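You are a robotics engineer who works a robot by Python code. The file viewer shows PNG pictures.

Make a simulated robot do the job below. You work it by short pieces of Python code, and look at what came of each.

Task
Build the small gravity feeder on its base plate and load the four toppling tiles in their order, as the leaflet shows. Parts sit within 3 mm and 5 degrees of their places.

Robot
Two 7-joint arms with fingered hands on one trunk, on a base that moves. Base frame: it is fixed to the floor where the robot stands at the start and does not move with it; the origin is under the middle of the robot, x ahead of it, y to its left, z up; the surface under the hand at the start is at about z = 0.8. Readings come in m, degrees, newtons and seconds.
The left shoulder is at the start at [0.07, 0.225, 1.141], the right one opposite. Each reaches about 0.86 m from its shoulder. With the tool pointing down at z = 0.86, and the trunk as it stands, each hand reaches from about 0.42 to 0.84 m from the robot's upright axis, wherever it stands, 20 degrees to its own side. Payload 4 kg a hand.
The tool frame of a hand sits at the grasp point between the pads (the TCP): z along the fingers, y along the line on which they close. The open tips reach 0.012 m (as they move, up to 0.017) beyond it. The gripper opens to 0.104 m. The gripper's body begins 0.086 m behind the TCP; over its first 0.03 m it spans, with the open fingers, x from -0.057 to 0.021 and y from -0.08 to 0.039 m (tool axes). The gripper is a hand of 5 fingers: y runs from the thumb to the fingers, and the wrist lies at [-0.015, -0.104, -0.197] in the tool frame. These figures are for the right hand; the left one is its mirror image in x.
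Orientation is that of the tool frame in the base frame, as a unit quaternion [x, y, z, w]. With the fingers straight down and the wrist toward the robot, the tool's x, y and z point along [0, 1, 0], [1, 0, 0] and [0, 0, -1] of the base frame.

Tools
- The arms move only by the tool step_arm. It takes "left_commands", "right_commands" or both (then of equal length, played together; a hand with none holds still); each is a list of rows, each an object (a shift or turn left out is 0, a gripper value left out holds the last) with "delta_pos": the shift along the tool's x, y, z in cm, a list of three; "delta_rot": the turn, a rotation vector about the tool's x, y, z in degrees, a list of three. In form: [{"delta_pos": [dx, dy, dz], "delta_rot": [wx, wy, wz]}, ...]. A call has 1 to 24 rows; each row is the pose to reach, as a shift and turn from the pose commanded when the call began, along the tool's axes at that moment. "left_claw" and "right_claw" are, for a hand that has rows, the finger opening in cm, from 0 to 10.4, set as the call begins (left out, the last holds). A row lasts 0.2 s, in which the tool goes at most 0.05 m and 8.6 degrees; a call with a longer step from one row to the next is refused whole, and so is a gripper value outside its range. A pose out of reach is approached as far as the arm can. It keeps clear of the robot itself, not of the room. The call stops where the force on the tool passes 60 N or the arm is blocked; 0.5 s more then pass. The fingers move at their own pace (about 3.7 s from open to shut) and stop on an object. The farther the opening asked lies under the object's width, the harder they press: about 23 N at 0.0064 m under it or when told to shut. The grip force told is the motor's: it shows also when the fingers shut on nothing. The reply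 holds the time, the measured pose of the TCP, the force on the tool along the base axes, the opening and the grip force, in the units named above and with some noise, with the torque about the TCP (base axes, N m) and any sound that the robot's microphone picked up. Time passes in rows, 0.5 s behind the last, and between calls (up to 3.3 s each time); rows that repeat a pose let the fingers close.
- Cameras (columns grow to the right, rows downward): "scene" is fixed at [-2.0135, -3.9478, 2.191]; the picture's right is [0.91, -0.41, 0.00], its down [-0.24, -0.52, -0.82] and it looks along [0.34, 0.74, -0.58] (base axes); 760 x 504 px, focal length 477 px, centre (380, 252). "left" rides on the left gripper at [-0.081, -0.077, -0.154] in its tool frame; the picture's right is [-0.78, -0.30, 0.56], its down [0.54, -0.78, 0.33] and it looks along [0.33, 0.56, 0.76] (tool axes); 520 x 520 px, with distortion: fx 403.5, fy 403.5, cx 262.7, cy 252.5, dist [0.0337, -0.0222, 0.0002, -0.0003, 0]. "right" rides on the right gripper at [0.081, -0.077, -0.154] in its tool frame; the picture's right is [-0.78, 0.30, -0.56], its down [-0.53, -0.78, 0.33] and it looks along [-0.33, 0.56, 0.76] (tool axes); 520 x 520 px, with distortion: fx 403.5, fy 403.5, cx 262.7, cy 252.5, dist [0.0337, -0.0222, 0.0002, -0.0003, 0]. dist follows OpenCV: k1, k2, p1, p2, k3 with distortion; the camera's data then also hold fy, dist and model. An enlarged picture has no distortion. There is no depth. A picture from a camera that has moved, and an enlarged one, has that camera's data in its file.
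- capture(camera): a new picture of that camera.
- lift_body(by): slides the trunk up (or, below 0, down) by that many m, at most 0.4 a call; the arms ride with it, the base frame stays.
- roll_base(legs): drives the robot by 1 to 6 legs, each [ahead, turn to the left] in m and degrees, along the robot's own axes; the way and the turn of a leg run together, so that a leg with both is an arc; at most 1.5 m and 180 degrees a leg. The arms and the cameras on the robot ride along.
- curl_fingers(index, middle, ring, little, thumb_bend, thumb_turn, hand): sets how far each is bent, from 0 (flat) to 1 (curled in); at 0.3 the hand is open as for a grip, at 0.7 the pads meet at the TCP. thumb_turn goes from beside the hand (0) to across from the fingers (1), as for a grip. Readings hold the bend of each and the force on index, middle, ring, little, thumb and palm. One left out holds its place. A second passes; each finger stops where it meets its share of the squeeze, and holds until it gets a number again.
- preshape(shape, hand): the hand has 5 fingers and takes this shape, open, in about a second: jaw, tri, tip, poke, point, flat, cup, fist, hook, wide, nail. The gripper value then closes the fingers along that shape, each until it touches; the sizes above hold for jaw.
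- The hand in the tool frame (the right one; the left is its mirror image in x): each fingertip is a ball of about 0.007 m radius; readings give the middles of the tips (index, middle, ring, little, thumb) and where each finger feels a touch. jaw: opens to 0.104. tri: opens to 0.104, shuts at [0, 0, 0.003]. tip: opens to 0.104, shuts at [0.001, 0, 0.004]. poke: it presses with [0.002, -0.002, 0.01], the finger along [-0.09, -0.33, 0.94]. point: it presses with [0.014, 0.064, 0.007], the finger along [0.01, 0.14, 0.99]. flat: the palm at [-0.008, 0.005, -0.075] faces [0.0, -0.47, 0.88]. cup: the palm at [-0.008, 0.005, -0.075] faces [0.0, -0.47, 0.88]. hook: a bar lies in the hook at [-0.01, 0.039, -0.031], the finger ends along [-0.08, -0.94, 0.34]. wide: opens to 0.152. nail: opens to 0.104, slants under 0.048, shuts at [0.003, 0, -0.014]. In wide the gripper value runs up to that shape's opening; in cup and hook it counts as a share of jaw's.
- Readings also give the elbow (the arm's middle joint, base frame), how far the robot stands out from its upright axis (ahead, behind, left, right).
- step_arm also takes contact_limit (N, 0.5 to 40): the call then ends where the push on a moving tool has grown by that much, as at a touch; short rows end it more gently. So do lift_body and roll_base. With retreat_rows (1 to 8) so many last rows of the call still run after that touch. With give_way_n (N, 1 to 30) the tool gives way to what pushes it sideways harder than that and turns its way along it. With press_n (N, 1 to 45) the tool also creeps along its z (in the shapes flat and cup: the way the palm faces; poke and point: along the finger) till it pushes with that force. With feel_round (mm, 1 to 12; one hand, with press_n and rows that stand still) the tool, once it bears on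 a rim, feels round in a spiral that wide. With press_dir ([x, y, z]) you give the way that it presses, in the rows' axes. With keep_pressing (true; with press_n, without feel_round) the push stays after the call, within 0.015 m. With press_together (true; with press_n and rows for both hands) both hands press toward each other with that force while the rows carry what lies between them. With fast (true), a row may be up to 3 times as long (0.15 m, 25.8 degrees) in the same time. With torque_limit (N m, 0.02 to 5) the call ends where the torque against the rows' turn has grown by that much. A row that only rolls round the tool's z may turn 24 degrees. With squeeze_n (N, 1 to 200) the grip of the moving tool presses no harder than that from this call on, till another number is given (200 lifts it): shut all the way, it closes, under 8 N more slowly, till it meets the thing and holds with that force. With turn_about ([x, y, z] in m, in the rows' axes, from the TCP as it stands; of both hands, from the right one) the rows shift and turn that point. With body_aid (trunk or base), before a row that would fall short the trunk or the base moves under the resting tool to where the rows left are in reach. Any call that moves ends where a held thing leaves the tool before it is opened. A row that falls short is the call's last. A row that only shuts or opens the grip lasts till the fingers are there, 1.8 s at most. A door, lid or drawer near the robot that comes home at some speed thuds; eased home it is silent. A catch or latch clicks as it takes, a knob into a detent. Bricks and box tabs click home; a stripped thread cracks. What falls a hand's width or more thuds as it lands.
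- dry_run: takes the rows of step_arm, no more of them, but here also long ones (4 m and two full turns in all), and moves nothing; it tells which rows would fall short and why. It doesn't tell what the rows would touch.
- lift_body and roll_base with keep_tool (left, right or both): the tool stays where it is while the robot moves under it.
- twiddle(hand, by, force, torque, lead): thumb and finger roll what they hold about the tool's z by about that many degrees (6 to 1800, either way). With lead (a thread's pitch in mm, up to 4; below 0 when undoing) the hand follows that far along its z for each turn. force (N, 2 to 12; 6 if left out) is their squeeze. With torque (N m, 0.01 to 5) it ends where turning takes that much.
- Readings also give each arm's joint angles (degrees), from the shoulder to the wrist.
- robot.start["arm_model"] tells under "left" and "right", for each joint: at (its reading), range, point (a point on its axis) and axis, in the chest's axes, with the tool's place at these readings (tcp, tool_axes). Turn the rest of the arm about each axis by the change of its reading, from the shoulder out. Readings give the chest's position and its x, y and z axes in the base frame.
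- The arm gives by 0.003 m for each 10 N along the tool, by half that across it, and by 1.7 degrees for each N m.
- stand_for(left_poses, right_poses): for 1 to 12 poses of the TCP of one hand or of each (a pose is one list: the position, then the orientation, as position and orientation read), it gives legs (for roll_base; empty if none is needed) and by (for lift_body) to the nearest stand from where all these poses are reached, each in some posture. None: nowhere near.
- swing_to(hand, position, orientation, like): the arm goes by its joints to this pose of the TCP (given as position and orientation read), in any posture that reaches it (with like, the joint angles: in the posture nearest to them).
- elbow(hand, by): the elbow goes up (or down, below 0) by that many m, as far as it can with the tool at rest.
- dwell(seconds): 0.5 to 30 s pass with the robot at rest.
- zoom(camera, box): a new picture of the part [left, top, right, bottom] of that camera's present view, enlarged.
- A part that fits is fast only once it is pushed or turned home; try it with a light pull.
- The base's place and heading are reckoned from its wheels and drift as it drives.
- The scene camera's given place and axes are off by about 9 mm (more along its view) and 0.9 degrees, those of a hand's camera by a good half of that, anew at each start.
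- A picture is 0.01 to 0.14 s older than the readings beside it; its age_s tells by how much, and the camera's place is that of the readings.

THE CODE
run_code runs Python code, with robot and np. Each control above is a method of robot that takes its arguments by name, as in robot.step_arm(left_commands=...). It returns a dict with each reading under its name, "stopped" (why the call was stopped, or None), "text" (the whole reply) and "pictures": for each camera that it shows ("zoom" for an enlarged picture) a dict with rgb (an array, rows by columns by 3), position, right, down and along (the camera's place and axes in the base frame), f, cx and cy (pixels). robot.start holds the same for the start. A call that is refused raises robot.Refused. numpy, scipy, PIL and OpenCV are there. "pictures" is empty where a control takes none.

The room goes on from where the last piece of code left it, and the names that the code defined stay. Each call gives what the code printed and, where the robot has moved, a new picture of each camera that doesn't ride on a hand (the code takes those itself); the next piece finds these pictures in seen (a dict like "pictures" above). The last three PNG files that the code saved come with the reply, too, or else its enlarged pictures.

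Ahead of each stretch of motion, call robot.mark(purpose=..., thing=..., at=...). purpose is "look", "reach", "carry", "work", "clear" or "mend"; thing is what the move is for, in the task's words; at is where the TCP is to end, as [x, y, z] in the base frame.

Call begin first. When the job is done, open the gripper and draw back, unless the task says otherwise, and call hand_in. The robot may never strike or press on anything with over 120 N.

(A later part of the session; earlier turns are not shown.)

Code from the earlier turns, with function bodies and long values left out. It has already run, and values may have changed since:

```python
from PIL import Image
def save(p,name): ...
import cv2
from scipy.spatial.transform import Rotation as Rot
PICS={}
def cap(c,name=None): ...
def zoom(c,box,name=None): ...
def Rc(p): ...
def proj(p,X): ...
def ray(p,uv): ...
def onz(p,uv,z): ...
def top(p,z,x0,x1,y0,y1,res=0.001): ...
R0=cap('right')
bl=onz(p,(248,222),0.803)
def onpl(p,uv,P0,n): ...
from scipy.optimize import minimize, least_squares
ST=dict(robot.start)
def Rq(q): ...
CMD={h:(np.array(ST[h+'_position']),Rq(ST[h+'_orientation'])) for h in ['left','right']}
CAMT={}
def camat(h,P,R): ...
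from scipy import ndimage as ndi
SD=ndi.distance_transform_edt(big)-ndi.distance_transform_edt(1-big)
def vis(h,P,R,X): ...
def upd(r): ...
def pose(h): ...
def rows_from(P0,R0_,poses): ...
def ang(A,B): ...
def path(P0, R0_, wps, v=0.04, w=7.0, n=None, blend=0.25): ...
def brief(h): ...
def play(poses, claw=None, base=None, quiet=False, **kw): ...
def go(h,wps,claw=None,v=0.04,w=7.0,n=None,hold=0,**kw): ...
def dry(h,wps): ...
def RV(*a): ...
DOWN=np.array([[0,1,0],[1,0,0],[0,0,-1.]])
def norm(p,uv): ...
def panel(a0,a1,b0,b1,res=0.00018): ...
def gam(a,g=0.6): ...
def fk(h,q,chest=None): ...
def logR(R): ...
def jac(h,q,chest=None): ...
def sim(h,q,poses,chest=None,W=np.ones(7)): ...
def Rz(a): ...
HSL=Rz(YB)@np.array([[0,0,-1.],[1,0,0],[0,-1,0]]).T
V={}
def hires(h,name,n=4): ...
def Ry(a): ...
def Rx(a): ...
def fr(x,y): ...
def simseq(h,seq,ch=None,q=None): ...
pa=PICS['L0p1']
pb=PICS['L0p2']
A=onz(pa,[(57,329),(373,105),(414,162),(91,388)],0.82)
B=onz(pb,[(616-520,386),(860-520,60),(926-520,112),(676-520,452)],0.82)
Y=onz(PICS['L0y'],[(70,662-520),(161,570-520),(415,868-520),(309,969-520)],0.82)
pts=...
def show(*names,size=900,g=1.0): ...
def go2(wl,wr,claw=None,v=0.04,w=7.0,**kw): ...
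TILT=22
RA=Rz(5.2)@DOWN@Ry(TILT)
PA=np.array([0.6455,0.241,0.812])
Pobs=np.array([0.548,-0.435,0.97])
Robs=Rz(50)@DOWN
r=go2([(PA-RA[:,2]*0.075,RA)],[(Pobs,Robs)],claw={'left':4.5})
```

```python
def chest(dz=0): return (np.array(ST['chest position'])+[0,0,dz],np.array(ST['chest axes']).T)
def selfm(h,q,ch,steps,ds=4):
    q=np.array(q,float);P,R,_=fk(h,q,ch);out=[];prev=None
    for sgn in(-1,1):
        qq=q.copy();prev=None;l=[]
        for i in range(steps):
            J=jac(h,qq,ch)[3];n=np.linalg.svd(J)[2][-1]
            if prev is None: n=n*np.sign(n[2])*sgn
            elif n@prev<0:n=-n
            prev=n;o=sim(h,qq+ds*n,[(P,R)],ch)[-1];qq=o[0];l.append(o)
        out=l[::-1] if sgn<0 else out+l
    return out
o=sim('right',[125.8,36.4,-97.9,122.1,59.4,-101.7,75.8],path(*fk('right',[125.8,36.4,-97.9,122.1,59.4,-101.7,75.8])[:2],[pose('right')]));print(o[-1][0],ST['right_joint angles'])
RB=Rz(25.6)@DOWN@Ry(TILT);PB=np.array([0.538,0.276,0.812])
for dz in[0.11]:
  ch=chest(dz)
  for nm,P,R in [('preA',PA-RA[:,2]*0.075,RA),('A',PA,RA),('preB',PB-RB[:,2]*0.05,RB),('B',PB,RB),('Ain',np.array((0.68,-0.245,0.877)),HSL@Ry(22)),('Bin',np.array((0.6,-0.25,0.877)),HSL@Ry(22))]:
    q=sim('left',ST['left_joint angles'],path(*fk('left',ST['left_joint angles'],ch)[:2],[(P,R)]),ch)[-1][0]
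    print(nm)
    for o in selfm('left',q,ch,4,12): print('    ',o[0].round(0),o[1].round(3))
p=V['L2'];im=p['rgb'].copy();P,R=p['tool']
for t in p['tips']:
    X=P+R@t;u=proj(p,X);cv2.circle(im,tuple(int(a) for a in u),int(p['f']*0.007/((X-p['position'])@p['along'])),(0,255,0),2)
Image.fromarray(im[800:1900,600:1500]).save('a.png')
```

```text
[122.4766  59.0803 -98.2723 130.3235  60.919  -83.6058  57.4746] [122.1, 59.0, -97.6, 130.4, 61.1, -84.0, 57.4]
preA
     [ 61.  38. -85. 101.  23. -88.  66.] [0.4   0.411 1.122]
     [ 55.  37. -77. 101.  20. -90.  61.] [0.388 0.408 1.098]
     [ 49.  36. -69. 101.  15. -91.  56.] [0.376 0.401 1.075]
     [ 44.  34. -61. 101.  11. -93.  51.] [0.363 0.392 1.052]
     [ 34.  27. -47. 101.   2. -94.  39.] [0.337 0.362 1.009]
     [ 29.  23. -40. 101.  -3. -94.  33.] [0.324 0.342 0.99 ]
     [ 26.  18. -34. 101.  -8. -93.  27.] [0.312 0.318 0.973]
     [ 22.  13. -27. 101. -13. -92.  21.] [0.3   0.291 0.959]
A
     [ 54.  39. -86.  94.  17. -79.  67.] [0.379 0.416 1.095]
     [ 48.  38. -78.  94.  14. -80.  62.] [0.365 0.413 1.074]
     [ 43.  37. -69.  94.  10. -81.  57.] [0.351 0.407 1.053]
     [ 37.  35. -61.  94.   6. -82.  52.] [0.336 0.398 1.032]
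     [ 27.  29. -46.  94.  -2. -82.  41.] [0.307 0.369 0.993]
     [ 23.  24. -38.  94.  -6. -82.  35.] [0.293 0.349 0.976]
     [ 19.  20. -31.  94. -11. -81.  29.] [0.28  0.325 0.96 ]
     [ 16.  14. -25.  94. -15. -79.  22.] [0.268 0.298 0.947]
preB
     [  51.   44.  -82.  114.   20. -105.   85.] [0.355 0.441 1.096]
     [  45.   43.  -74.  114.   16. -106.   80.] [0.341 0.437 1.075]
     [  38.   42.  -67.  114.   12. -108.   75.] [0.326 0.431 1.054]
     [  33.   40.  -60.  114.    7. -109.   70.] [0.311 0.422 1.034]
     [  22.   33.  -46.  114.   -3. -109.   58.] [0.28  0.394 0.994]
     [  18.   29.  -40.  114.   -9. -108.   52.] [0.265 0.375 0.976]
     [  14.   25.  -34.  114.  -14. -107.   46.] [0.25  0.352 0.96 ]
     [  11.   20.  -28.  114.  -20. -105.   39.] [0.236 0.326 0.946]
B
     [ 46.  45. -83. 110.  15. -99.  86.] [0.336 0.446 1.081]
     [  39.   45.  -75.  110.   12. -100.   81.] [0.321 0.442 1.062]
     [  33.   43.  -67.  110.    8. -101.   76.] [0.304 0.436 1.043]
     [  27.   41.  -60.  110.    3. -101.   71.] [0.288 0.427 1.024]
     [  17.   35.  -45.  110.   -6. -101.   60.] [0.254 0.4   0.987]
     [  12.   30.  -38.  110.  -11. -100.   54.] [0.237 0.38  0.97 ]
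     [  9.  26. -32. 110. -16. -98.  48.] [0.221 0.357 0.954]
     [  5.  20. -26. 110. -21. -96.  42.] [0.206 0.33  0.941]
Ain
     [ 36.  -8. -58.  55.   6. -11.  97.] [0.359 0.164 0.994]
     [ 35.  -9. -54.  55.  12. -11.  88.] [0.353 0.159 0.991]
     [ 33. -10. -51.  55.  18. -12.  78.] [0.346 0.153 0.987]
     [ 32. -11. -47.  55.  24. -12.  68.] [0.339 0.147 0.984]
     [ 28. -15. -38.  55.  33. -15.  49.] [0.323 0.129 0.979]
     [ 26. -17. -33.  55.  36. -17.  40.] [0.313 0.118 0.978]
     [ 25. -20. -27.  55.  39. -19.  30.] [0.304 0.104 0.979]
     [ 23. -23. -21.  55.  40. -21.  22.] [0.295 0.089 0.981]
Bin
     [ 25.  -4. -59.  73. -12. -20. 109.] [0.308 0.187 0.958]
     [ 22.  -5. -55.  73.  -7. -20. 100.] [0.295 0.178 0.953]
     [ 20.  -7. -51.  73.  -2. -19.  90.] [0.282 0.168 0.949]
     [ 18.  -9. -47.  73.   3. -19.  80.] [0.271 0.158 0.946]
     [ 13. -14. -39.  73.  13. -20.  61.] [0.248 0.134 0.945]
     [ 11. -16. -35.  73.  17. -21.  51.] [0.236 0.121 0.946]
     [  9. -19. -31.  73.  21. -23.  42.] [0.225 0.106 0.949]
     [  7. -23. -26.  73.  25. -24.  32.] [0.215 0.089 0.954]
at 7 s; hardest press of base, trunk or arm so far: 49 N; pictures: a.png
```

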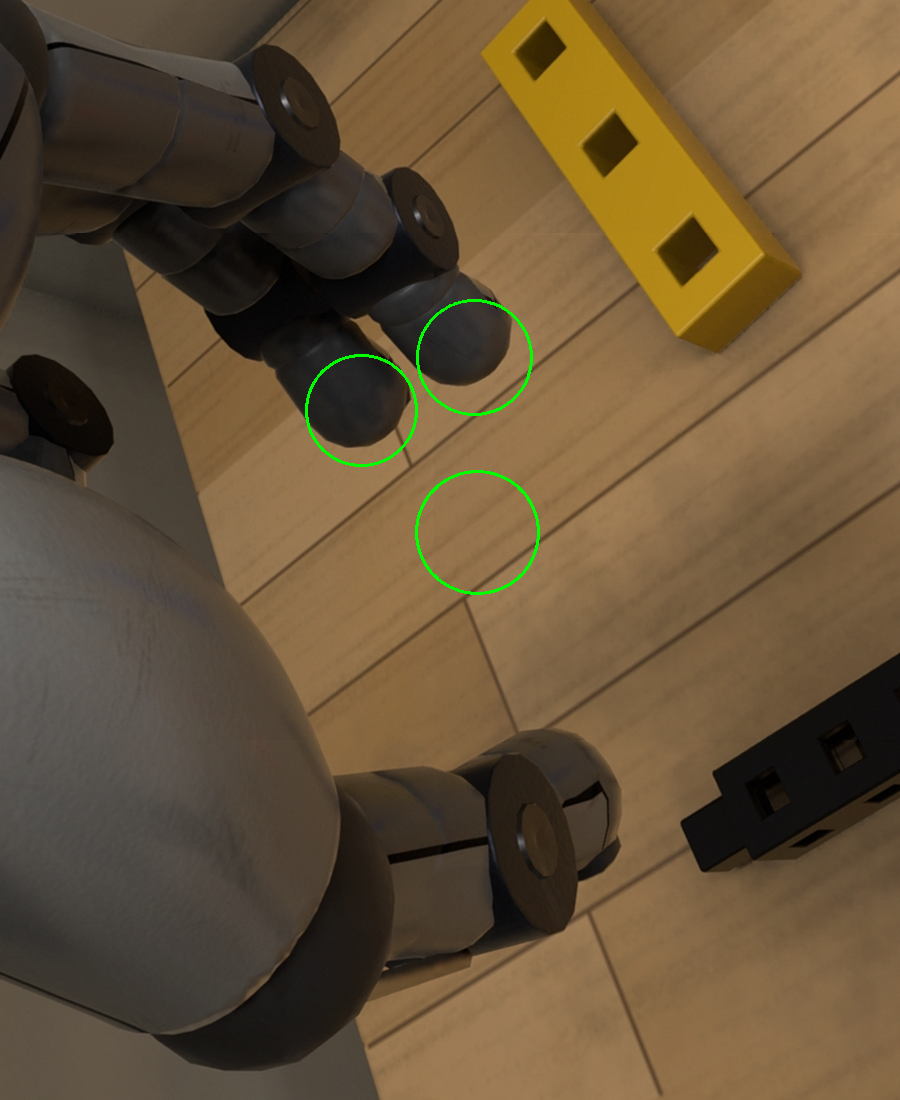

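```python
robot.mark(purpose='mend',thing='left elbow off the side wall',at=(pose('left')[0]+[0,0,0.12]).tolist())
r=upd(robot.elbow(hand='left',by=-0.02)); print(r['left_elbow'],r['left_joint angles'],r['stopped'],r['left_fingertips'],r['left_width'])
if r['left_elbow'][1]<0.397:
    r=upd(robot.lift_body(by=0.12)); print(r['text'])
    for h in CMD: CMD[h]=pose(h)
```

```text
[0.3967, 0.3861, 0.9765] [51.8, 31.3, -26.8, 112.1, 32.4, -111.3, 31.9] None [[-0.0087, 0.0291, 0.0037], [0.0082, 0.0298, 0.0038], [0.0241, -0.0078, -0.0556], [0.0364, -0.0085, -0.062], [-0.0007, -0.0307, 0.0027]] 0.0446
t: 10.2
left_position: [0.6518, 0.229, 1.1129]
left_orientation: [0.7, 0.713, 0.029, -0.034]
left_force: [0.3, -0.2, 0.4]
left_wrist_torque: [-0.01, 0.04, -0.02]
left_width: 0.0446
left_grip_force: 0.1
left_shape: tri
left_bend: [0.53, 0.52, 0.95, 0.96, 0.54, 1.0]
left_finger forces: [0.0, 0.1, 0.1, 0.0, 0.1, 0.1]
left_fingertips: [[-0.0087, 0.0291, 0.0037], [0.0082, 0.0298, 0.0038], [0.0241, -0.0078, -0.0556], [0.0364, -0.0085, -0.062], [-0.0007, -0.0307, 0.0027]]
left_joint angles: [51.5, 31.1, -26.5, 112.1, 32.1, -111.3, 31.7]
left_elbow: [0.3969, 0.385, 1.095]
right_position: [0.5937, -0.2353, 1.2339]
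right_orientation: [0.642, 0.737, -0.005, 0.211]
right_force: [0.3, 0.2, -0.3]
right_wrist_torque: [-0.03, -0.01, 0.03]
right_width: 0.1042
right_grip_force: 0.1
right_shape: jaw
right_bend: [0.3, 0.3, 0.3, 0.3, 0.3, 0.97]
right_finger forces: [0.1, 0.0, 0.0, 0.0, 0.0, 0.0]
right_fingertips: [[0.0056, 0.0583, 0.0031], [-0.0112, 0.0595, 0.0037], [-0.0279, 0.0591, 0.0001], [-0.0427, 0.0578, -0.0187], [0.0003, -0.0587, 0.002]]
right_joint angles: [122.1, 59.1, -97.6, 130.5, 61.0, -84.0, 57.5]
right_elbow: [0.3175, -0.4981, 1.3571]
trunk travel left (down, up): [-0.755, 0.185]
robot x, y, heading: [0.0867, -0.0008, -0.1]
stands out: [0.626, 0.27, 0.465, 0.564]
chest position: [0.0915, 0.0008, 1.2595]
chest axes: [[1.0, -0.0006, -0.0005], [0.0006, 1.0, 0.0], [0.0005, 0.0, 1.0]]
hardest press of base, trunk or arm so far: 49 N
stops so far: 1
at 10 s; hardest press of base, trunk or arm so far: 49 N; pictures: scene
```

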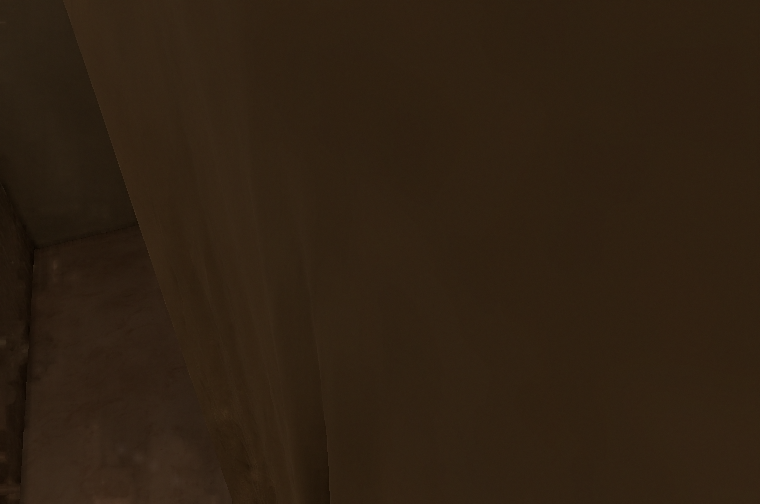

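```python
hires('left','L3');hires('right','R4')
like=[25,18,-34,100,-8,-91,27]
Ppre=PA-RA[:,2]*0.07
qt=sim('left',like,[(Ppre,RA)]*2)[-1][0];print(qt)
q0=np.array(ST['left_joint angles'])
ys=[]
for s in np.linspace(0,1,6):
    P,R,pts=fk('left',q0+(qt-q0)*s);print(P.round(3),pts[3].round(3));ys.append(pts[3][1])
assert max(ys)<0.388
def swing(h,P,R,like):
    r=upd(robot.swing_to(hand=h,position=list(map(float,P)),orientation=Rot.from_matrix(R).as_quat().tolist(),like=list(map(float,like))))
    CMD[h]=pose(h) if r['stopped'] else (np.array(P),R); brief(h); print('elbow',r[h+'_elbow']);return r
robot.mark(purpose='reach',thing='first black post',at=PA.tolist())
r=swing('left',Ppre,RA,qt)
if not r['stopped']:
    r=go('right',[(Pobs,Robs)]);print(r['text'])
```

```text
[ 24.4052  18.4962 -33.7713 100.2972  -9.0751 -91.3449  27.9959]
[0.652 0.23  1.113] [0.397 0.388 1.095]
[0.664 0.227 1.065] [0.386 0.375 1.068]
[0.67  0.225 1.017] [0.371 0.362 1.043]
[0.669 0.222 0.969] [0.352 0.348 1.019]
[0.661 0.219 0.922] [0.331 0.334 0.997]
[0.648 0.215 0.877] [0.307 0.32  0.978]
Traceback (most recent call last):
  File "code19", line 10, in <module>
    assert max(ys)<0.388
           ^^^^^^^^^^^^^
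AssertionError
at 10 s; hardest press of base, trunk or arm so far: 49 N; pictures: 210_zoom.png, 211_zoom.png, 212_zoom.png
```

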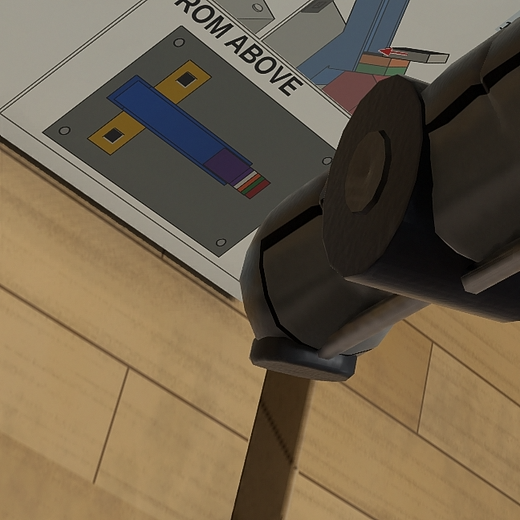

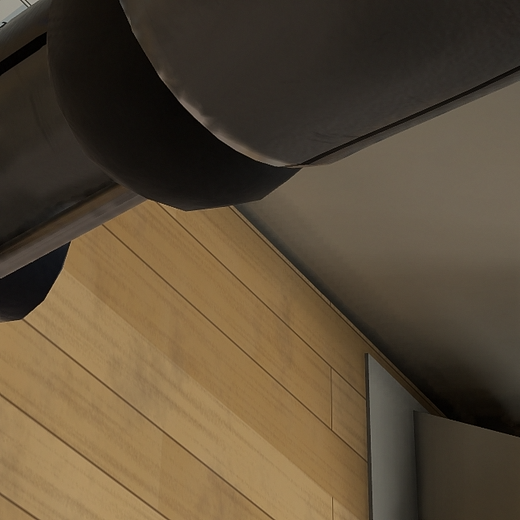

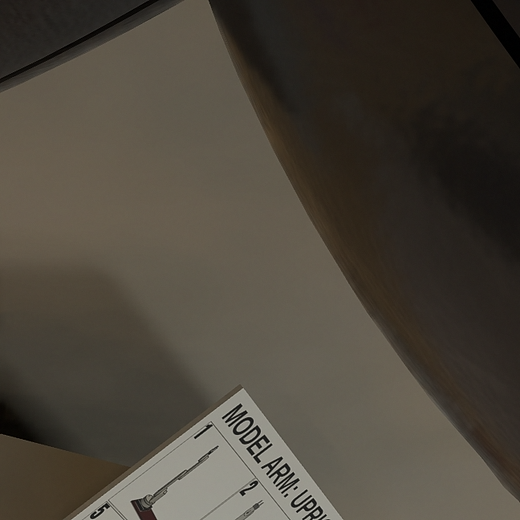

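```python
hires('left','L4');hires('right','R5');show('L4','R5',size=780)
```

```text
at 10 s; hardest press of base, trunk or arm so far: 49 N; pictures: a.png
```

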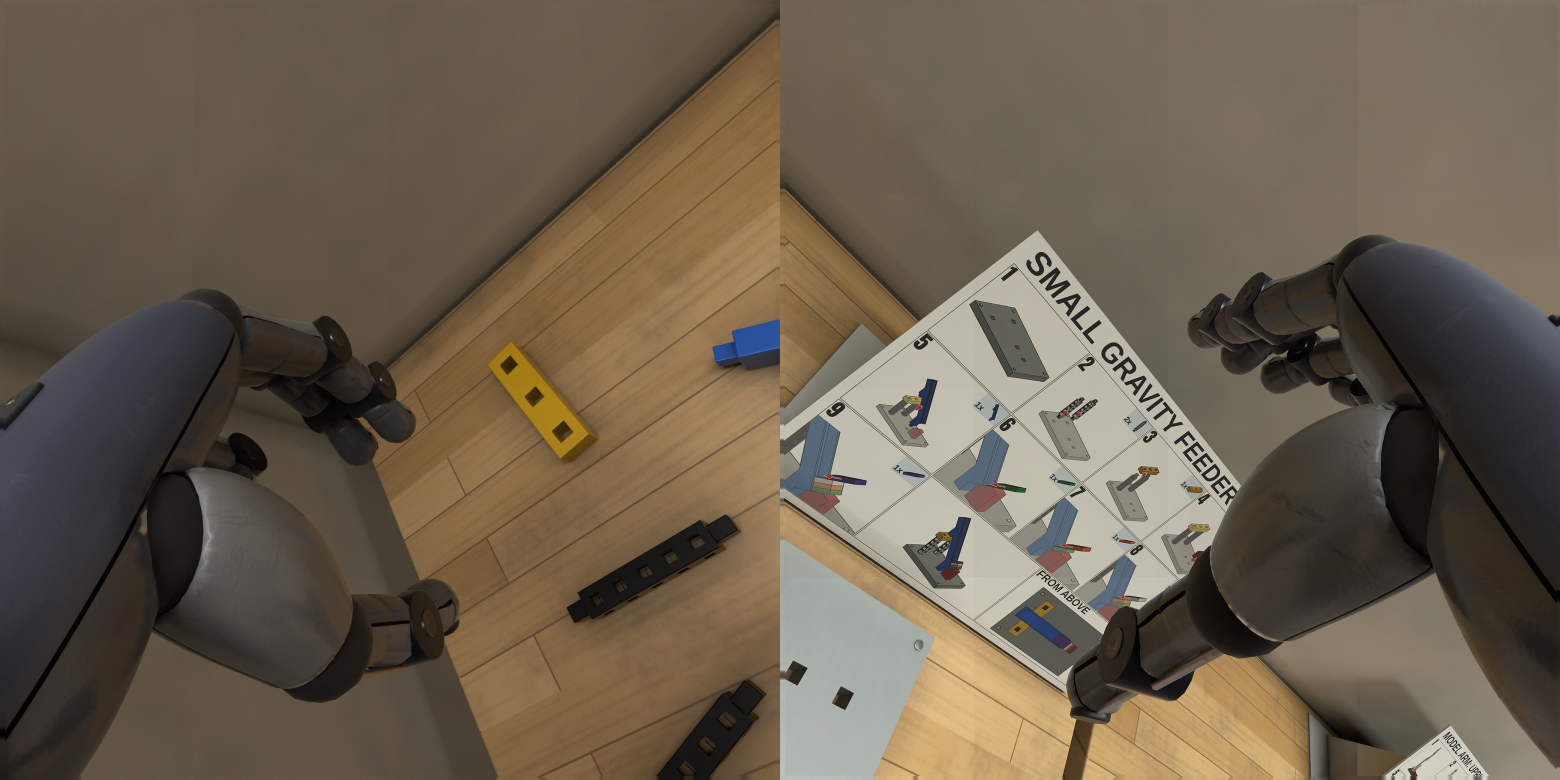

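```python
def swing(h,P,R,like):
    r=upd(robot.swing_to(hand=h,position=list(map(float,P)),orientation=Rot.from_matrix(R).as_quat().tolist(),like=list(map(float,like))))
    CMD[h]=pose(h) if r['stopped'] else (np.array(P),R); brief(h); print('elbow',r[h+'_elbow']);return r
robot.mark(purpose='reach',thing='first black post',at=PA.tolist())
r=swing('left',Ppre,RA,qt)
if not r['stopped']:
    r=go('right',[(Pobs,Robs)]);print(r['text'])
    hires('left','L4');hires('right','R5');show('L4','R5',size=780)
```

```text
left t 12.1 P [0.6473 0.2152 0.8767] q [0.662, 0.726, 0.127, -0.14] F [0.0, 0.0, -0.4] T [0.02, 0.0, -0.03] w 0.0446 g 0.1 ff [0.0, 0.0, 0.0, 0.0, 0.0, 0.0] J [24.0, 17.7, -32.6, 100.0, -9.6, -91.1, 27.0] stop None
elbow [0.3053, 0.316, 0.9763]
right t 14.8 P [ 0.5479 -0.4342  0.9703] q [0.341, 0.94, 0.001, 0.003] F [-0.4, 0.0, 1.0] T [-0.03, -0.01, 0.03] w 0.1042 g 0.0 ff [0.0, 0.0, 0.0, 0.0, 0.0, 0.0] J [93.5, 87.2, -110.0, 96.9, 119.7, -48.0, -56.4] stop None
t: 14.8
left_position: [0.6473, 0.2157, 0.8771]
left_orientation: [0.662, 0.726, 0.127, -0.14]
left_force: [-0.3, 0.1, 0.3]
left_wrist_torque: [-0.01, 0.02, -0.04]
left_width: 0.0446
left_grip_force: 0.1
left_shape: tri
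left_bend: [0.53, 0.52, 0.95, 0.96, 0.54, 1.0]
left_finger forces: [0.0, 0.0, 0.0, 0.1, 0.0, 0.0]
left_fingertips: [[-0.0087, 0.0291, 0.0037], [0.0082, 0.0298, 0.0038], [0.0241, -0.0078, -0.0556], [0.0364, -0.0085, -0.062], [-0.0007, -0.0307, 0.0027]]
left_joint angles: [24.0, 17.7, -32.6, 100.1, -9.6, -91.1, 27.0]
left_elbow: [0.3053, 0.316, 0.9763]
right_position: [0.5479, -0.4342, 0.9703]
right_orientation: [0.341, 0.94, 0.001, 0.003]
right_force: [-0.4, 0.0, 1.0]
right_wrist_torque: [-0.03, -0.01, 0.03]
right_width: 0.1042
right_grip_force: 0.0
right_shape: jaw
right_bend: [0.3, 0.3, 0.3, 0.3, 0.3, 0.97]
right_finger forces: [0.0, 0.0, 0.0, 0.0, 0.0, 0.0]
right_fingertips: [[0.0056, 0.0583, 0.0031], [-0.0112, 0.0595, 0.0037], [-0.0279, 0.0591, 0.0001], [-0.0427, 0.0578, -0.0187], [0.0003, -0.0587, 0.002]]
right_joint angles: [93.5, 87.2, -110.0, 96.9, 119.7, -48.0, -56.4]
right_elbow: [0.1952, -0.5576, 1.2545]
right joints allow a turn about the tool's z of: [190.0, -140.0]
trunk travel left (down, up): [-0.755, 0.185]
robot x, y, heading: [0.0867, -0.0008, -0.1]
stands out: [0.623, 0.27, 0.388, 0.611]
chest position: [0.0904, 0.0002, 1.2584]
chest axes: [[1.0, -0.0006, -0.0002], [0.0006, 1.0, 0.0001], [0.0002, -0.0001, 1.0]]
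hardest press of base, trunk or arm so far: 49 N
stops so far: 1
at 15 s; hardest press of base, trunk or arm so far: 49 N; pictures: scene, a.png
```

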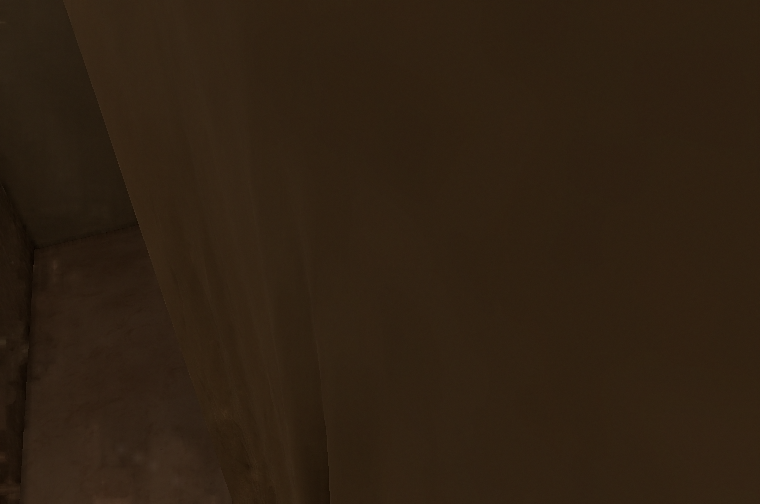

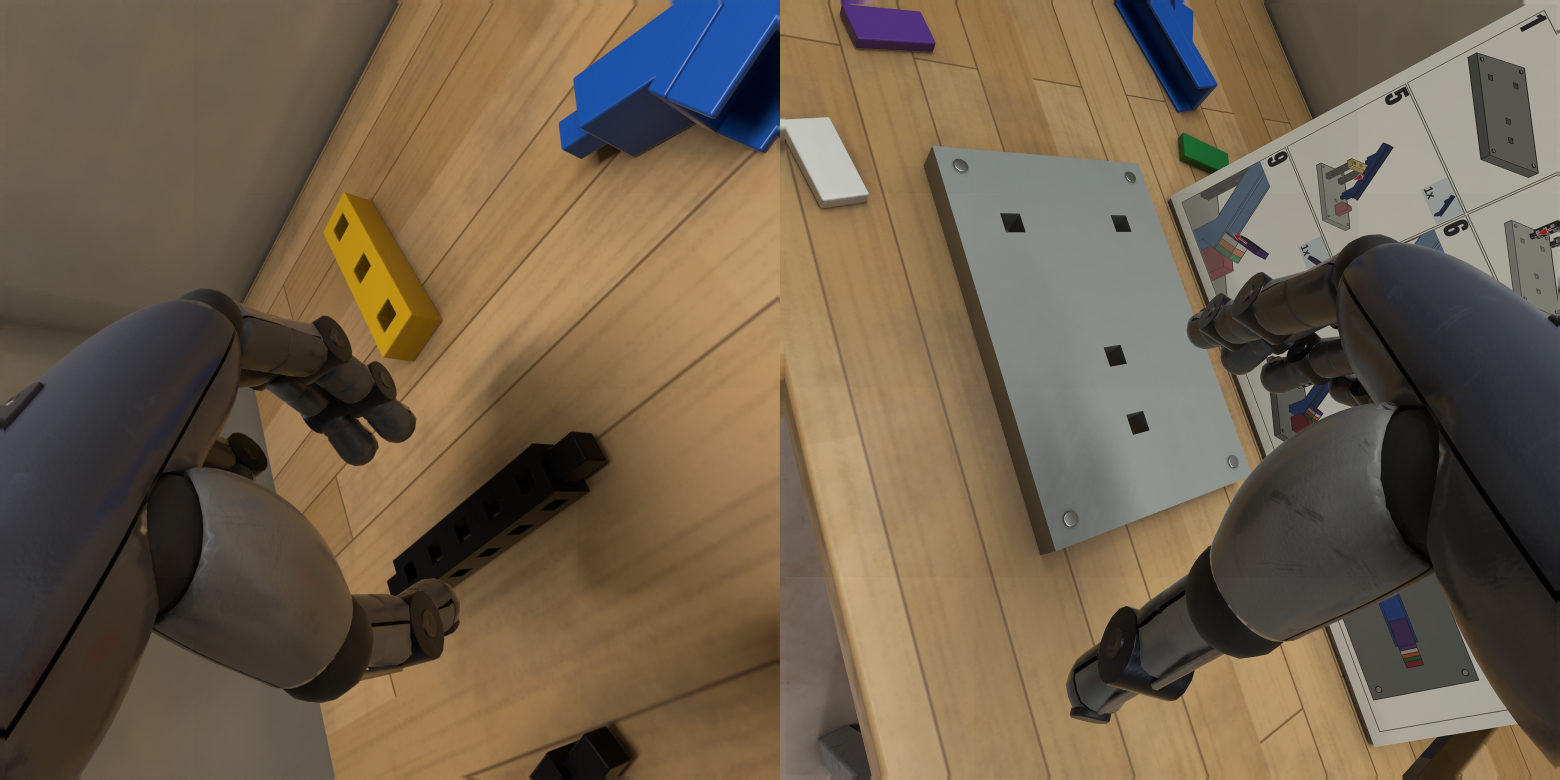

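```python
def orth(A):
    u,s,vt=np.linalg.svd(A);return u@vt
def expR(w): return cv2.Rodrigues(np.asarray(w,float))[0]
for h in['left','right']:
    cs_=[];As=[]
    for n,p in V.items():
        if p['hand']==h:
            P,R=p['tool'];cs_.append(R.T@(p['given'][0]-P));As.append(p['given'][1]@R)
    CAMT[h]=(np.mean(cs_,0),orth(np.mean(As,0)));print(h,CAMT[h][0],np.std(cs_,0))
CAMT['left']=(np.array([-0.081,-0.077,-0.154]),CAMT['left'][1]);CAMT['right']=(np.array([0.081,-0.077,-0.154]),CAMT['right'][1])
CAM0={h:CAMT[h] for h in CAMT}
MNT={'left':np.zeros(6),'right':np.zeros(6)};DEV={};SIG={}
for n in['L0','R1']:SIG[n]=(0.003,0.003)
for n in['L1','R2']:SIG[n]=(0.003,0.003)
for n in['L2','R3','L3','R4']:SIG[n]=(0.001,0.0015)
PL={'zt':0.8,'leaf':np.zeros(3)}
def toolpose(n,d=None):
    P,R=V[n]['tool'];d=DEV.get(n,np.zeros(6)) if d is None else d
    return P+d[:3],expR(d[3:])@R
def campose(n,m=None,d=None):
    h=V[n]['hand'];m=MNT[h] if m is None else m
    P,R=toolpose(n,d);c,A=CAM0[h]
    return P+R@(c+m[:3]),expR(m[3:])@A@R.T
def apply():
    for h in MNT: CAMT[h]=(CAM0[h][0]+MNT[h][:3],expR(MNT[h][3:])@CAM0[h][1])
    for n,p in V.items():
        o,B=campose(n);p.update(position=o,right=B[0],down=B[1],along=B[2])
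apply()
rt=Rz(4.7)@np.array([0,-1.,0]);up=Rz(4.7)@np.array([np.sin(np.radians(29)),0,np.cos(np.radians(29))]);nn=np.cross(rt,up)
def plane(k,zt=None,lf=None):
    if k=='t': return np.array([0,0,PL['zt'] if zt is None else zt]),np.array([0,-1.,0]),np.array([-1.,0,0])
    lf=PL['leaf'] if lf is None else lf;R=expR(rt*lf[1]+up*lf[2])
    return bl+nn*lf[0],R@rt,-R@up
RES=0.0004
def rect(n,k):
    p=V[n];O,e1,e2=plane(k)
    a,b=(np.arange(-0.42,0.55,RES),np.arange(-0.93,-0.44,RES)) if k=='t' else (np.arange(0.005,0.39,RES),np.arange(-0.29,-0.005,RES))
    A,B=np.meshgrid(a,b);X=O+A[...,None]*e1+B[...,None]*e2
    u=proj(p,X).astype(np.float32)
    im=cv2.remap(cv2.GaussianBlur(p['rgb'],(0,0),0.7),u[...,0],u[...,1],cv2.INTER_LINEAR)
    N=p['rgb'].shape[0]
    ok=(u.min(-1)>10)&(u.max(-1)<N-10)
    hsv=cv2.cvtColor(cv2.GaussianBlur(im,(0,0),2),cv2.COLOR_RGB2HSV)
    if k=='t': ok&=(hsv[...,0]>=11)&(hsv[...,0]<=21)&(hsv[...,1]>85)&(hsv[...,1]<200)&(hsv[...,2]>70)
    else:
        uu=u/(N/520)
        if p['hand']=='left':uu[...,0]=525-uu[...,0]
        ok&=ndi.map_coordinates(SD,[uu[...,1]+500,uu[...,0]+500],order=0,mode='nearest')>4
    g=np.log(cv2.cvtColor(im,cv2.COLOR_RGB2GRAY).astype(np.float32)+5)
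    g=cv2.GaussianBlur(g,(0,0),1.0)-cv2.GaussianBlur(g,(0,0),5)
    return g,cv2.erode(ok.astype(np.uint8),np.ones((15,15),np.uint8)),u
MT={}
def match(na,nb,k,ra,rb,S=25,hw=32,step=40):
    ga,ma,ua=ra;gb,mb,ub=rb
    ok=cv2.erode(ma&mb,np.ones((2*hw+1,2*hw+1),np.uint8));out=[]
    for y in range(hw+S,ga.shape[0]-hw-S-1,step):
        for x in range(hw+S,ga.shape[1]-hw-S-1,step):
            if not ok[y,x]:continue
            c=cv2.matchTemplate(gb[y-hw-S:y+hw+S+1,x-hw-S:x+hw+S+1],ga[y-hw:y+hw+1,x-hw:x+hw+1],cv2.TM_CCOEFF_NORMED)
            j,i=np.unravel_index(c.argmax(),c.shape)
            if c[j,i]<0.6 or min(i,j)<1 or max(i,j)>2*S-1:continue
            g=np.array([c[j,i+1]-c[j,i-1],c[j+1,i]-c[j-1,i]])/2
            xy=(c[j+1,i+1]+c[j-1,i-1]-c[j+1,i-1]-c[j-1,i+1])/4
            Hs=-np.array([[c[j,i+1]+c[j,i-1]-2*c[j,i],xy],[xy,c[j+1,i]+c[j-1,i]-2*c[j,i]]])
            w,E=np.linalg.eigh(Hs)
            if w[0]<0.002:continue
            d=np.linalg.solve(Hs,g)
            if abs(d).max()>1:continue
            xb,yb=x+i-S+d[0],y+j-S+d[1]
            uvb=[ndi.map_coordinates(ub[...,t],[[yb],[xb]],order=1)[0] for t in(0,1)]
            Wm=(E*np.sqrt(w/0.2)).T
            out.append(np.r_[ua[y,x],uvb,Wm.ravel()])
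    if len(out)>=8: MT[(na,nb,k)]=np.array(out)
    else: MT.pop((na,nb,k),None)
    return len(out)
def matchall(names,k,new=None,**kw):
    R_={n:rect(n,k) for n in names};s=''
    for i,a in enumerate(names):
        for b in names[i+1:]:
            if new is None or a in new or b in new:
                m=match(a,b,k,R_[a],R_[b],**kw)
                if m:s+=f' {a}-{b}:{m}'
    print(k,s)
EXTRA=[]
def BA(zprior=(0.8,0.01),verbose=True):
    names=sorted({n for k in MT for n in k[:2]})
    x0=np.r_[MNT['left'],MNT['right'],PL['zt'],PL['leaf'],np.concatenate([DEV.get(n,np.zeros(6)) for n in names])]
    def res(x):
        m={'left':x[:6],'right':x[6:12]}
        cp={n:campose(n,m[V[n]['hand']],x[16+6*i:22+6*i]) for i,n in enumerate(names)}
        out=[]
        for (a,b,k),M in MT.items():
            O,e1,e2=plane(k,x[12],x[13:16]);nr=np.cross(e1,e2);q=[];sc=0
            for n,uv in((a,M[:,:2]),(b,M[:,2:4])):
                p=V[n];o,B=cp[n];v=np.c_[(uv-[p['cx'],p['cy']])/p['f'],np.ones(len(uv))]@B
                X=o+v*(((O-o)@nr)/(v@nr))[:,None];q.append(X@np.c_[e1,e2]);sc+=abs((O-o)@nr)/abs((plane(k)[0]-p['position'])@np.cross(*plane(k)[1:]))/2
            out.append(np.einsum('nij,nj->ni',M[:,4:].reshape(-1,2,2),q[0]-q[1]).ravel()/0.0001/sc)
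        pr=[x[:3]/0.003,x[3:6]/0.006,x[6:9]/0.003,x[9:12]/0.006,[(x[12]-zprior[0])/zprior[1]],x[13:16]/0.1]
        for i,n in enumerate(names):
            s=SIG.get(n,(0.0005,0.0012));pr+=[x[16+6*i:19+6*i]/s[0],x[19+6*i:22+6*i]/s[1]]
        for f in EXTRA: pr.append(f(m,cp))
        return np.concatenate(out),np.concatenate(pr)
    x=x0.copy()
    for it,c in enumerate([30,10,3,2,1,1,1]):
        r,pr=res(x);r0=np.r_[r,pr];w=np.r_[1/np.sqrt(1+(r/c)**2),np.ones(len(pr))]
        J=np.array([(np.concatenate(res(x+1e-6*e))-r0)/1e-6 for e in np.eye(len(x))]).T
        x=x-np.linalg.lstsq(J*w[:,None],r0*w,rcond=None)[0]
    sd=np.sqrt(np.diag(np.linalg.inv((J*w[:,None]).T@(J*w[:,None]))))
    r,pr=res(x);MNT['left']=x[:6];MNT['right']=x[6:12];PL['zt']=x[12];PL['leaf']=x[13:16]
    for i,n in enumerate(names):DEV[n]=x[16+6*i:22+6*i]
    apply()
    print('med res mm',round(np.median(abs(r))*0.1,3),'prior chi2',round(pr@pr,1),len(pr),'zt',x[12].round(4),sd[12].round(4))
    print('L',(x[:6]*1e3).round(1),(sd[:6]*1e3).round(1));print('R',(x[6:12]*1e3).round(1),(sd[6:12]*1e3).round(1))
    if verbose:
        for n in (names if verbose is True else verbose):print(n,(DEV[n]*1e3).round(1))
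for S in(30,8):
    matchall(list(V),'t',S=S);matchall([n for n in V if n[0]=='R'],'l',S=S)
    BA(verbose=S==8)
```

```text
left [-0.0813 -0.0776 -0.1541] [0.0011 0.0012 0.0008]
right [ 0.0823 -0.0763 -0.1542] [0.0006 0.001  0.001 ]
t  L0-L1:150 L0-L2:156 L0-L3:163 L0-L4:85 R1-R2:15 R1-R3:13 R1-R4:18 L1-L2:131 L1-L3:159 L1-L4:84 R2-R3:8 R2-R4:13 L2-L3:146 L2-L4:65 R3-R4:15 R3-R5:3 L3-L4:82 L3-R5:1
l  R1-R2:260 R1-R3:171 R1-R4:249 R1-R5:45 R2-R3:171 R2-R4:259 R2-R5:47 R3-R4:168 R3-R5:46 R4-R5:43
med res mm 0.016 prior chi2 22.6 76 zt 0.8032 0.0018
L [-0.9 -0.  -3.1  1.2  6.6 -3.5] [2.5 2.9 2.1 2.7 1.2 2.5]
R [-3.8 -0.9  2.  -1.8 -3.1  9.1] [1.4 1.5 1.9 2.3 2.7 1.7]
t  L0-L1:215 L0-L2:214 L0-L3:233 L0-L4:137 R1-R2:19 R1-R3:20 R1-R4:25 R1-R5:1 L1-L2:197 L1-L3:227 L1-L4:116 R2-R3:13 R2-R4:19 L2-L3:199 L2-L4:117 R3-R4:21 R3-R5:6 L3-L4:125
l  R1-R2:288 R1-R3:187 R1-R4:274 R1-R5:57 R2-R3:181 R2-R4:278 R2-R5:53 R3-R4:180 R3-R5:55 R4-R5:52
med res mm 0.007 prior chi2 22.3 76 zt 0.8033 0.0018
L [-0.9 -0.1 -3.2  0.8  6.5 -3.7] [2.5 2.9 2.1 2.8 1.2 2.6]
R [-3.5 -1.1  1.9 -1.2 -3.8  8.6] [1.4 1.5 1.9 2.5 2.7 1.9]
L0 [ 0.5  0.3  1.  -0.3  0.6  0.9]
L1 [-1.  -0.7 -0.1 -0.4  0.1  0.9]
L2 [-1.3  0.   0.7 -0.2 -0.8 -0.6]
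L3 [-1.3 -0.  -0.8  0.8  0.8 -0.3]
L4 [ 0.7  0.   0.1  0.  -0.1  0.2]
R1 [ 2.2 -0.2  0.4 -2.2  3.   1. ]
R2 [-0.9 -0.6 -0.1 -1.9 -1.8 -0.3]
R3 [-0.2 -0.2  1.3 -0.5 -0.  -0.4]
R4 [-0.4  0.7 -0.4 -0.2 -0.3  0.5]
R5 [ 0.1 -0.1 -0.3  0.4  0.6 -0.2]
at 15 s; hardest press of base, trunk or arm so far: 49 N; pictures: none, as the robot has not moved
```

```python
# --- polyhedral models: list of convex prisms + extra rim loops
def prism(poly,w0,w1):
    # polygon in (x,z), extruded along y
    poly=np.array(poly,float);n=len(poly)
    Vs=np.array([(x,w,z) for w in(w0,w1) for x,z in poly])
    F=[list(range(n)),list(range(n,2*n))]+[[i,(i+1)%n,n+(i+1)%n,n+i] for i in range(n)]
    c=Vs.mean(0);N=[];D=[]
    for f in F:
        nr=np.cross(Vs[f[1]]-Vs[f[0]],Vs[f[2]]-Vs[f[1]]);nr/=np.linalg.norm(nr)
        if nr@(Vs[f[0]]-c)<0:nr=-nr
        N.append(nr);D.append(nr@Vs[f[0]])
    E=[(Vs[i+o],Vs[(i+1)%n+o]) for o in(0,n) for i in range(n)]+[(Vs[i],Vs[i+n]) for i in range(n)]
    return dict(N=np.array(N),D=np.array(D),E=E)
def box(x0,x1,y0,y1,z0,z1): return prism([(x0,z0),(x1,z0),(x1,z1),(x0,z1)],y0,y1)
def loop(c,a,b):
    c,a,b=map(lambda v:np.array(v,float),(c,a,b));P=[c+a+b,c-a+b,c-a-b,c+a-b]
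    return dict(E=[(P[i],P[(i+1)%4]) for i in range(4)])
def m_post(d):
    w,L,g,l1,l2,h=d['w']/2,d['L']/2,d['g']/2,d['l1'],d['l2'],d['h']/2
    S=[box(-w,w,-w,w,-L,L),box(-g,g,-g,g,-L-l1,-L),box(-g,g,-g,g,L,L+l2)]
    for i in range(-2,3):
        for s in(-1,1): S+=[loop((s*w,0,i*d['p']),(0,h,0),(0,0,h)),loop((0,s*w,i*d['p']),(h,0,0),(0,0,h))]
    return S
def m_bar(d):
    w,L,t,h=d['w']/2,d['L']/2,d['t']/2,d['h']/2
    return [box(-w,w,-L,L,-t,t)]+[loop((0,i*d['p'],s*t),(h,0,0),(0,h,0)) for i in(-1,0,1) for s in(-1,1)]
def m_plate(d):
    h=d['h']/2
    return [box(-d['a0'],d['a1'],-d['w']/2,d['w']/2,-d['t'],0)]+[loop((x,y,0),(h,0,0),(0,h,0)) for x,y in[(0,d['p']),(0,-d['p']),(d['c'],0),(d['s'],0)]]
def m_tile(d): return [box(-d['L']/2,d['L']/2,-d['w']/2,d['w']/2,-d['t']/2,d['t']/2)]
MOD={'post':m_post,'bar':m_bar,'plate':m_plate,'tile':m_tile}
DIM={'post':dict(w=.018,L=.097,g=.012,l1=.015,l2=.015,h=.008,p=.02),'bar':dict(w=.028,L=.108,t=.02,h=.013,p=.04),'plate':dict(a0=.048,a1=.19,w=.15,t=.02,h=.013,p=.04,c=.093,s=.137),'tile':dict(L=.048,w=.024,t=.008)}
def edges(S): return np.array([e for s in S for e in s['E']])
def hidden(S,X,o):
    # X,o in the model frame
    hid=np.zeros(len(X),bool);d=o-X
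    for s in S:
        if 'N' not in s:continue
        num=(s['D']-2e-5)-X@s['N'].T;den=d@s['N'].T;den[abs(den)<1e-12]=1e-12
        t=num/den;t0=np.where(den<0,t,-9).max(1);t1=np.where(den>0,t,9).min(1)
        hid|=(np.maximum(t0,0)<np.minimum(t1,1))
    return hid
def samples(S,P,R,p,sp=0.001,trim=0.001,occ=()):
    E=edges(S);idx=[];ts=[]
    for i,(a,b) in enumerate(E):
        L=np.linalg.norm(b-a)
        if L<2*trim+1e-4:continue
        n=min(int((L-2*trim)/sp)+1,40 if trim>0 else 400);t=np.linspace(trim/L,1-trim/L,n);idx+=[i]*n;ts+=list(t)
    idx=np.array(idx);ts=np.array(ts);X=E[idx,0]+(E[idx,1]-E[idx,0])*ts[:,None]
    ok=~hidden(S,X,R.T@(p['position']-P));Xw=X@R.T+P
    for (k2,P2,R2) in occ: ok&=~hidden(MOD[k2](DIM[k2]),(Xw-P2)@R2,R2.T@(p['position']-P2))
    u=proj(p,Xw);ok&=(u.min(1)>8)&(u[:,0]<p['rgb'].shape[1]-8)&(u[:,1]<p['rgb'].shape[0]-8)
    if p.get('skip') is not None:
        ui=np.clip(u,0,p['rgb'].shape[0]-1).astype(int);ok&=p['skip'][ui[:,1],ui[:,0]]==0
    return idx[ok],ts[ok]
def feat(p):
    if 'ft' not in p: p['ft']=cv2.GaussianBlur(np.sqrt(np.asarray(p['rgb']).astype(np.float32)+4),(0,0),0.8)
    return p['ft']
def fit(kind,P,R,views,free=(),dof=(1,1,1,1,1,1),rng=(14,10,6,4,3,3),occ=(),prior=None,verbose=True,thr=0.06):
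    d=dict(DIM[kind]);P=np.array(P,float);R=np.array(R);views=[V[v] if isinstance(v,str) else v for v in views]
    act=[i for i in range(6) if dof[i]]
    for S_ in rng:
        S=MOD[kind](d);E=edges(S);obs=[]
        for p in views:
            idx,ts=samples(S,P,R,p,occ=occ)
            if len(idx)==0:continue
            D_=E[idx,1]-E[idx,0];X=E[idx,0]+D_*ts[:,None]
            u=proj(p,X@R.T+P);t=proj(p,(X+D_*1e-3)@R.T+P)-u;t/=np.linalg.norm(t,axis=1)[:,None];n=np.c_[-t[:,1],t[:,0]]
            s=np.arange(-S_-1,S_+1.01,0.5);pr=0
            for k in(-2,-1,0,1,2):
                q=(u[:,None]+n[:,None]*s[None,:,None]+t[:,None]*k).astype(np.float32)
                pr=pr+cv2.remap(feat(p),q[...,0],q[...,1],cv2.INTER_LINEAR)/5
            g=np.linalg.norm(pr[:,2:]-pr[:,:-2],axis=2);s1=s[1:-1]
            pk=(g[:,1:-1]>=g[:,2:])&(g[:,1:-1]>=g[:,:-2])
            j=(np.sqrt(g[:,1:-1])*pk*np.exp(-(s1[1:-1]/S_)**2)).argmax(1)+1;ar=np.arange(len(j))
            a,b,c=g[ar,j-1],g[ar,j],g[ar,j+1];off=s1[j]+0.5*np.clip(0.5*(a-c)/np.minimum(a-2*b+c,-1e-9),-1,1)
            ok=(b>thr)&pk[ar,j-1]
            obs.append((p,idx[ok],ts[ok],(u+n*off[:,None])[ok],n[ok]))
        def unpack(x):
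            z=np.zeros(6);z[act]=x[:len(act)];d2=dict(d)
            for k,v in zip(free,x[len(act):]):d2[k]+=v
            return P+z[:3],expR(z[3:])@R,d2
        def res(x):
            P2,R2,d2=unpack(x);E2=edges(MOD[kind](d2)) if free else E
            r=[((proj(p,(E2[i,0]+(E2[i,1]-E2[i,0])*t[:,None])@R2.T+P2)-u)*n).sum(1) for p,i,t,u,n in obs]
            return np.concatenate(r)
        x=np.zeros(len(act)+len(free))
        def pri(x): return np.r_[x/np.r_[[(0.005 if i<3 else 0.1) for i in act],[0.003]*len(free)],prior(*unpack(x)) if prior else []]
        for it in range(4):
            r=res(x);r0=np.r_[r,pri(x)];w=np.r_[1/np.sqrt(1+(r/max(0.8,S_/4))**2),np.ones(len(r0)-len(r))]
            J=np.array([(np.r_[res(x+1e-6*e),pri(x+1e-6*e)]-r0)/1e-6 for e in np.eye(len(x))]).T
            x=x-np.linalg.lstsq(J*w[:,None],r0*w,rcond=None)[0]
        r=res(x);P,R,d=unpack(x)
    if verbose: print(kind,'n',len(r),'med',np.median(abs(r)).round(2),'P',P.round(4),{k:round(float(d[k])*1e3,2) for k in free})
    return P,R,d
def draw(p,objs,box_=None,size=760,g=0.7,tips=False,pad=40,occ=()):
    p=V[p] if isinstance(p,str) else p;U=[]
    for kind,P,R in objs:
        S=MOD[kind](DIM[kind]);E=edges(S);idx,ts=samples(S,P,R,p,sp=0.0012,trim=0,occ=[o for o in list(objs)+list(occ) if o[1] is not P])
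        if len(idx):U.append(proj(p,(E[idx,0]+(E[idx,1]-E[idx,0])*ts[:,None])@R.T+P))
    U=np.vstack(U) if U else np.zeros((0,2))
    if box_ is None:
        lo=U.min(0)-pad;hi=U.max(0)+pad;c=(lo+hi)/2;s=max(hi-lo)/2
    else: c=np.array(box_[:2],float);s=box_[2]
    k=size/(2*s);M=np.array([[k,0,-k*(c[0]-s)],[0,k,-k*(c[1]-s)]])
    src=np.asarray(p['rgb']).astype(np.uint8)
    if k<0.7:src=cv2.GaussianBlur(src,(0,0),0.4/k)
    im=gam(cv2.warpAffine(src,M,(size,size),flags=cv2.INTER_CUBIC),g)
    for u in U: cv2.circle(im,tuple(int(round(a*16)) for a in (u-(c-s))*k),10,(0,255,0),-1,cv2.LINE_AA,4)
    if tips:
        cc,A=CAMT[p['hand']]
        for t in p['tips']:
            y=A@(t-cc);u=y[:2]/y[2]*p['f']+[p['cx'],p['cy']]
            cv2.circle(im,tuple(int(round(a*16)) for a in (u-(c-s))*k),int(16*k*p['f']*0.007/y[2]),(255,0,255),1,cv2.LINE_AA,4)
    return im
def out(*ims,name='a.png'): Image.fromarray(np.hstack(ims)).save(name)
def yaw(v): return np.degrees(np.arctan2(v[1],v[0]))
OB={}
P,R,d=fit('post',(0.6447,0.2472,0.812),Rz(5.2)@Rx(90),['L0','L1','L2','L3','L4'],dof=(1,1,1,0,0,1),rng=(20,14,10,6))
P,R,d=fit('post',P,R,['L0','L1','L2','L3','L4'],free=list(DIM['post']),dof=(1,1,1,0,0,1));DIM['post']=d;OB['A']=('post',P,R);print(yaw(R[:,0]))
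out(draw('L2',[OB['A']]),draw('L4',[OB['A']],box_=(1230,1380,440),tips=True))
```

```text
post n 2596 med 1.92 P [0.6475 0.2511 0.8064] {}
post n 2105 med 0.96 P [0.6484 0.2535 0.8049] {'w': 17.67, 'L': 101.17, 'g': 10.91, 'l1': 12.41, 'l2': 15.25, 'h': 6.88, 'p': 20.11}
4.6177070782531935
at 15 s; hardest press of base, trunk or arm so far: 49 N; pictures: a.png
```

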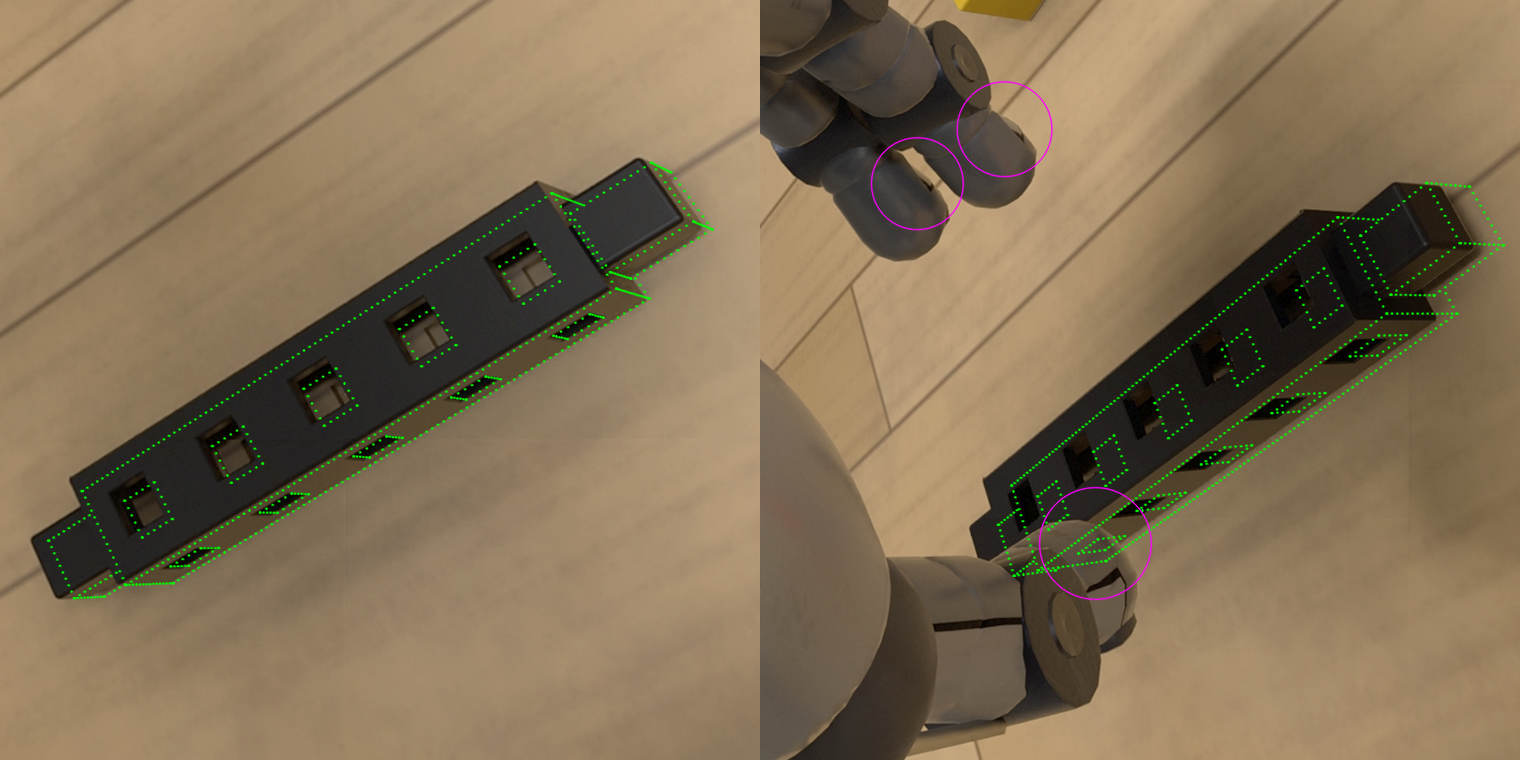

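```python
DIM['post']=dict(w=.018,L=.097,g=.012,l1=.015,l2=.015,h=.008,p=.02)
P,R,d=fit('post',(0.6447,0.2472,PL['zt']+0.009),Rz(5.2)@Rx(90),['L0','L1','L2','L3'],dof=(1,1,0,0,0,1),rng=(25,20,14,10,6))
P,R,d=fit('post',P,R,['L0','L1','L2','L3','L4'],free=list(DIM['post']),dof=(1,1,1,0,0,1),rng=(8,6,4,3,3));DIM['post']=d;OB['A']=('post',P,R);print(yaw(R[:,0]))
out(draw('L4',[OB['A']],box_=(1230,1380,440),tips=True),draw('R5',[],box_=(1100,1380,620),tips=True,g=0.5))
out(draw('L4',[],box_=(1000,1140,152),tips=True,g=0.5),draw('L0',[],box_=(900,980,152),tips=True,g=0.5),name='b.png')
```

```text
post n 2459 med 1.65 P [0.6476 0.2512 0.8123] {}
post n 2956 med 0.42 P [0.648  0.2514 0.8132] {'w': 19.58, 'L': 98.97, 'g': 11.49, 'l1': 14.43, 'l2': 14.58, 'h': 7.68, 'p': 19.83}
4.458069989895399
at 15 s; hardest press of base, trunk or arm so far: 49 N; pictures: a.png, b.png
```

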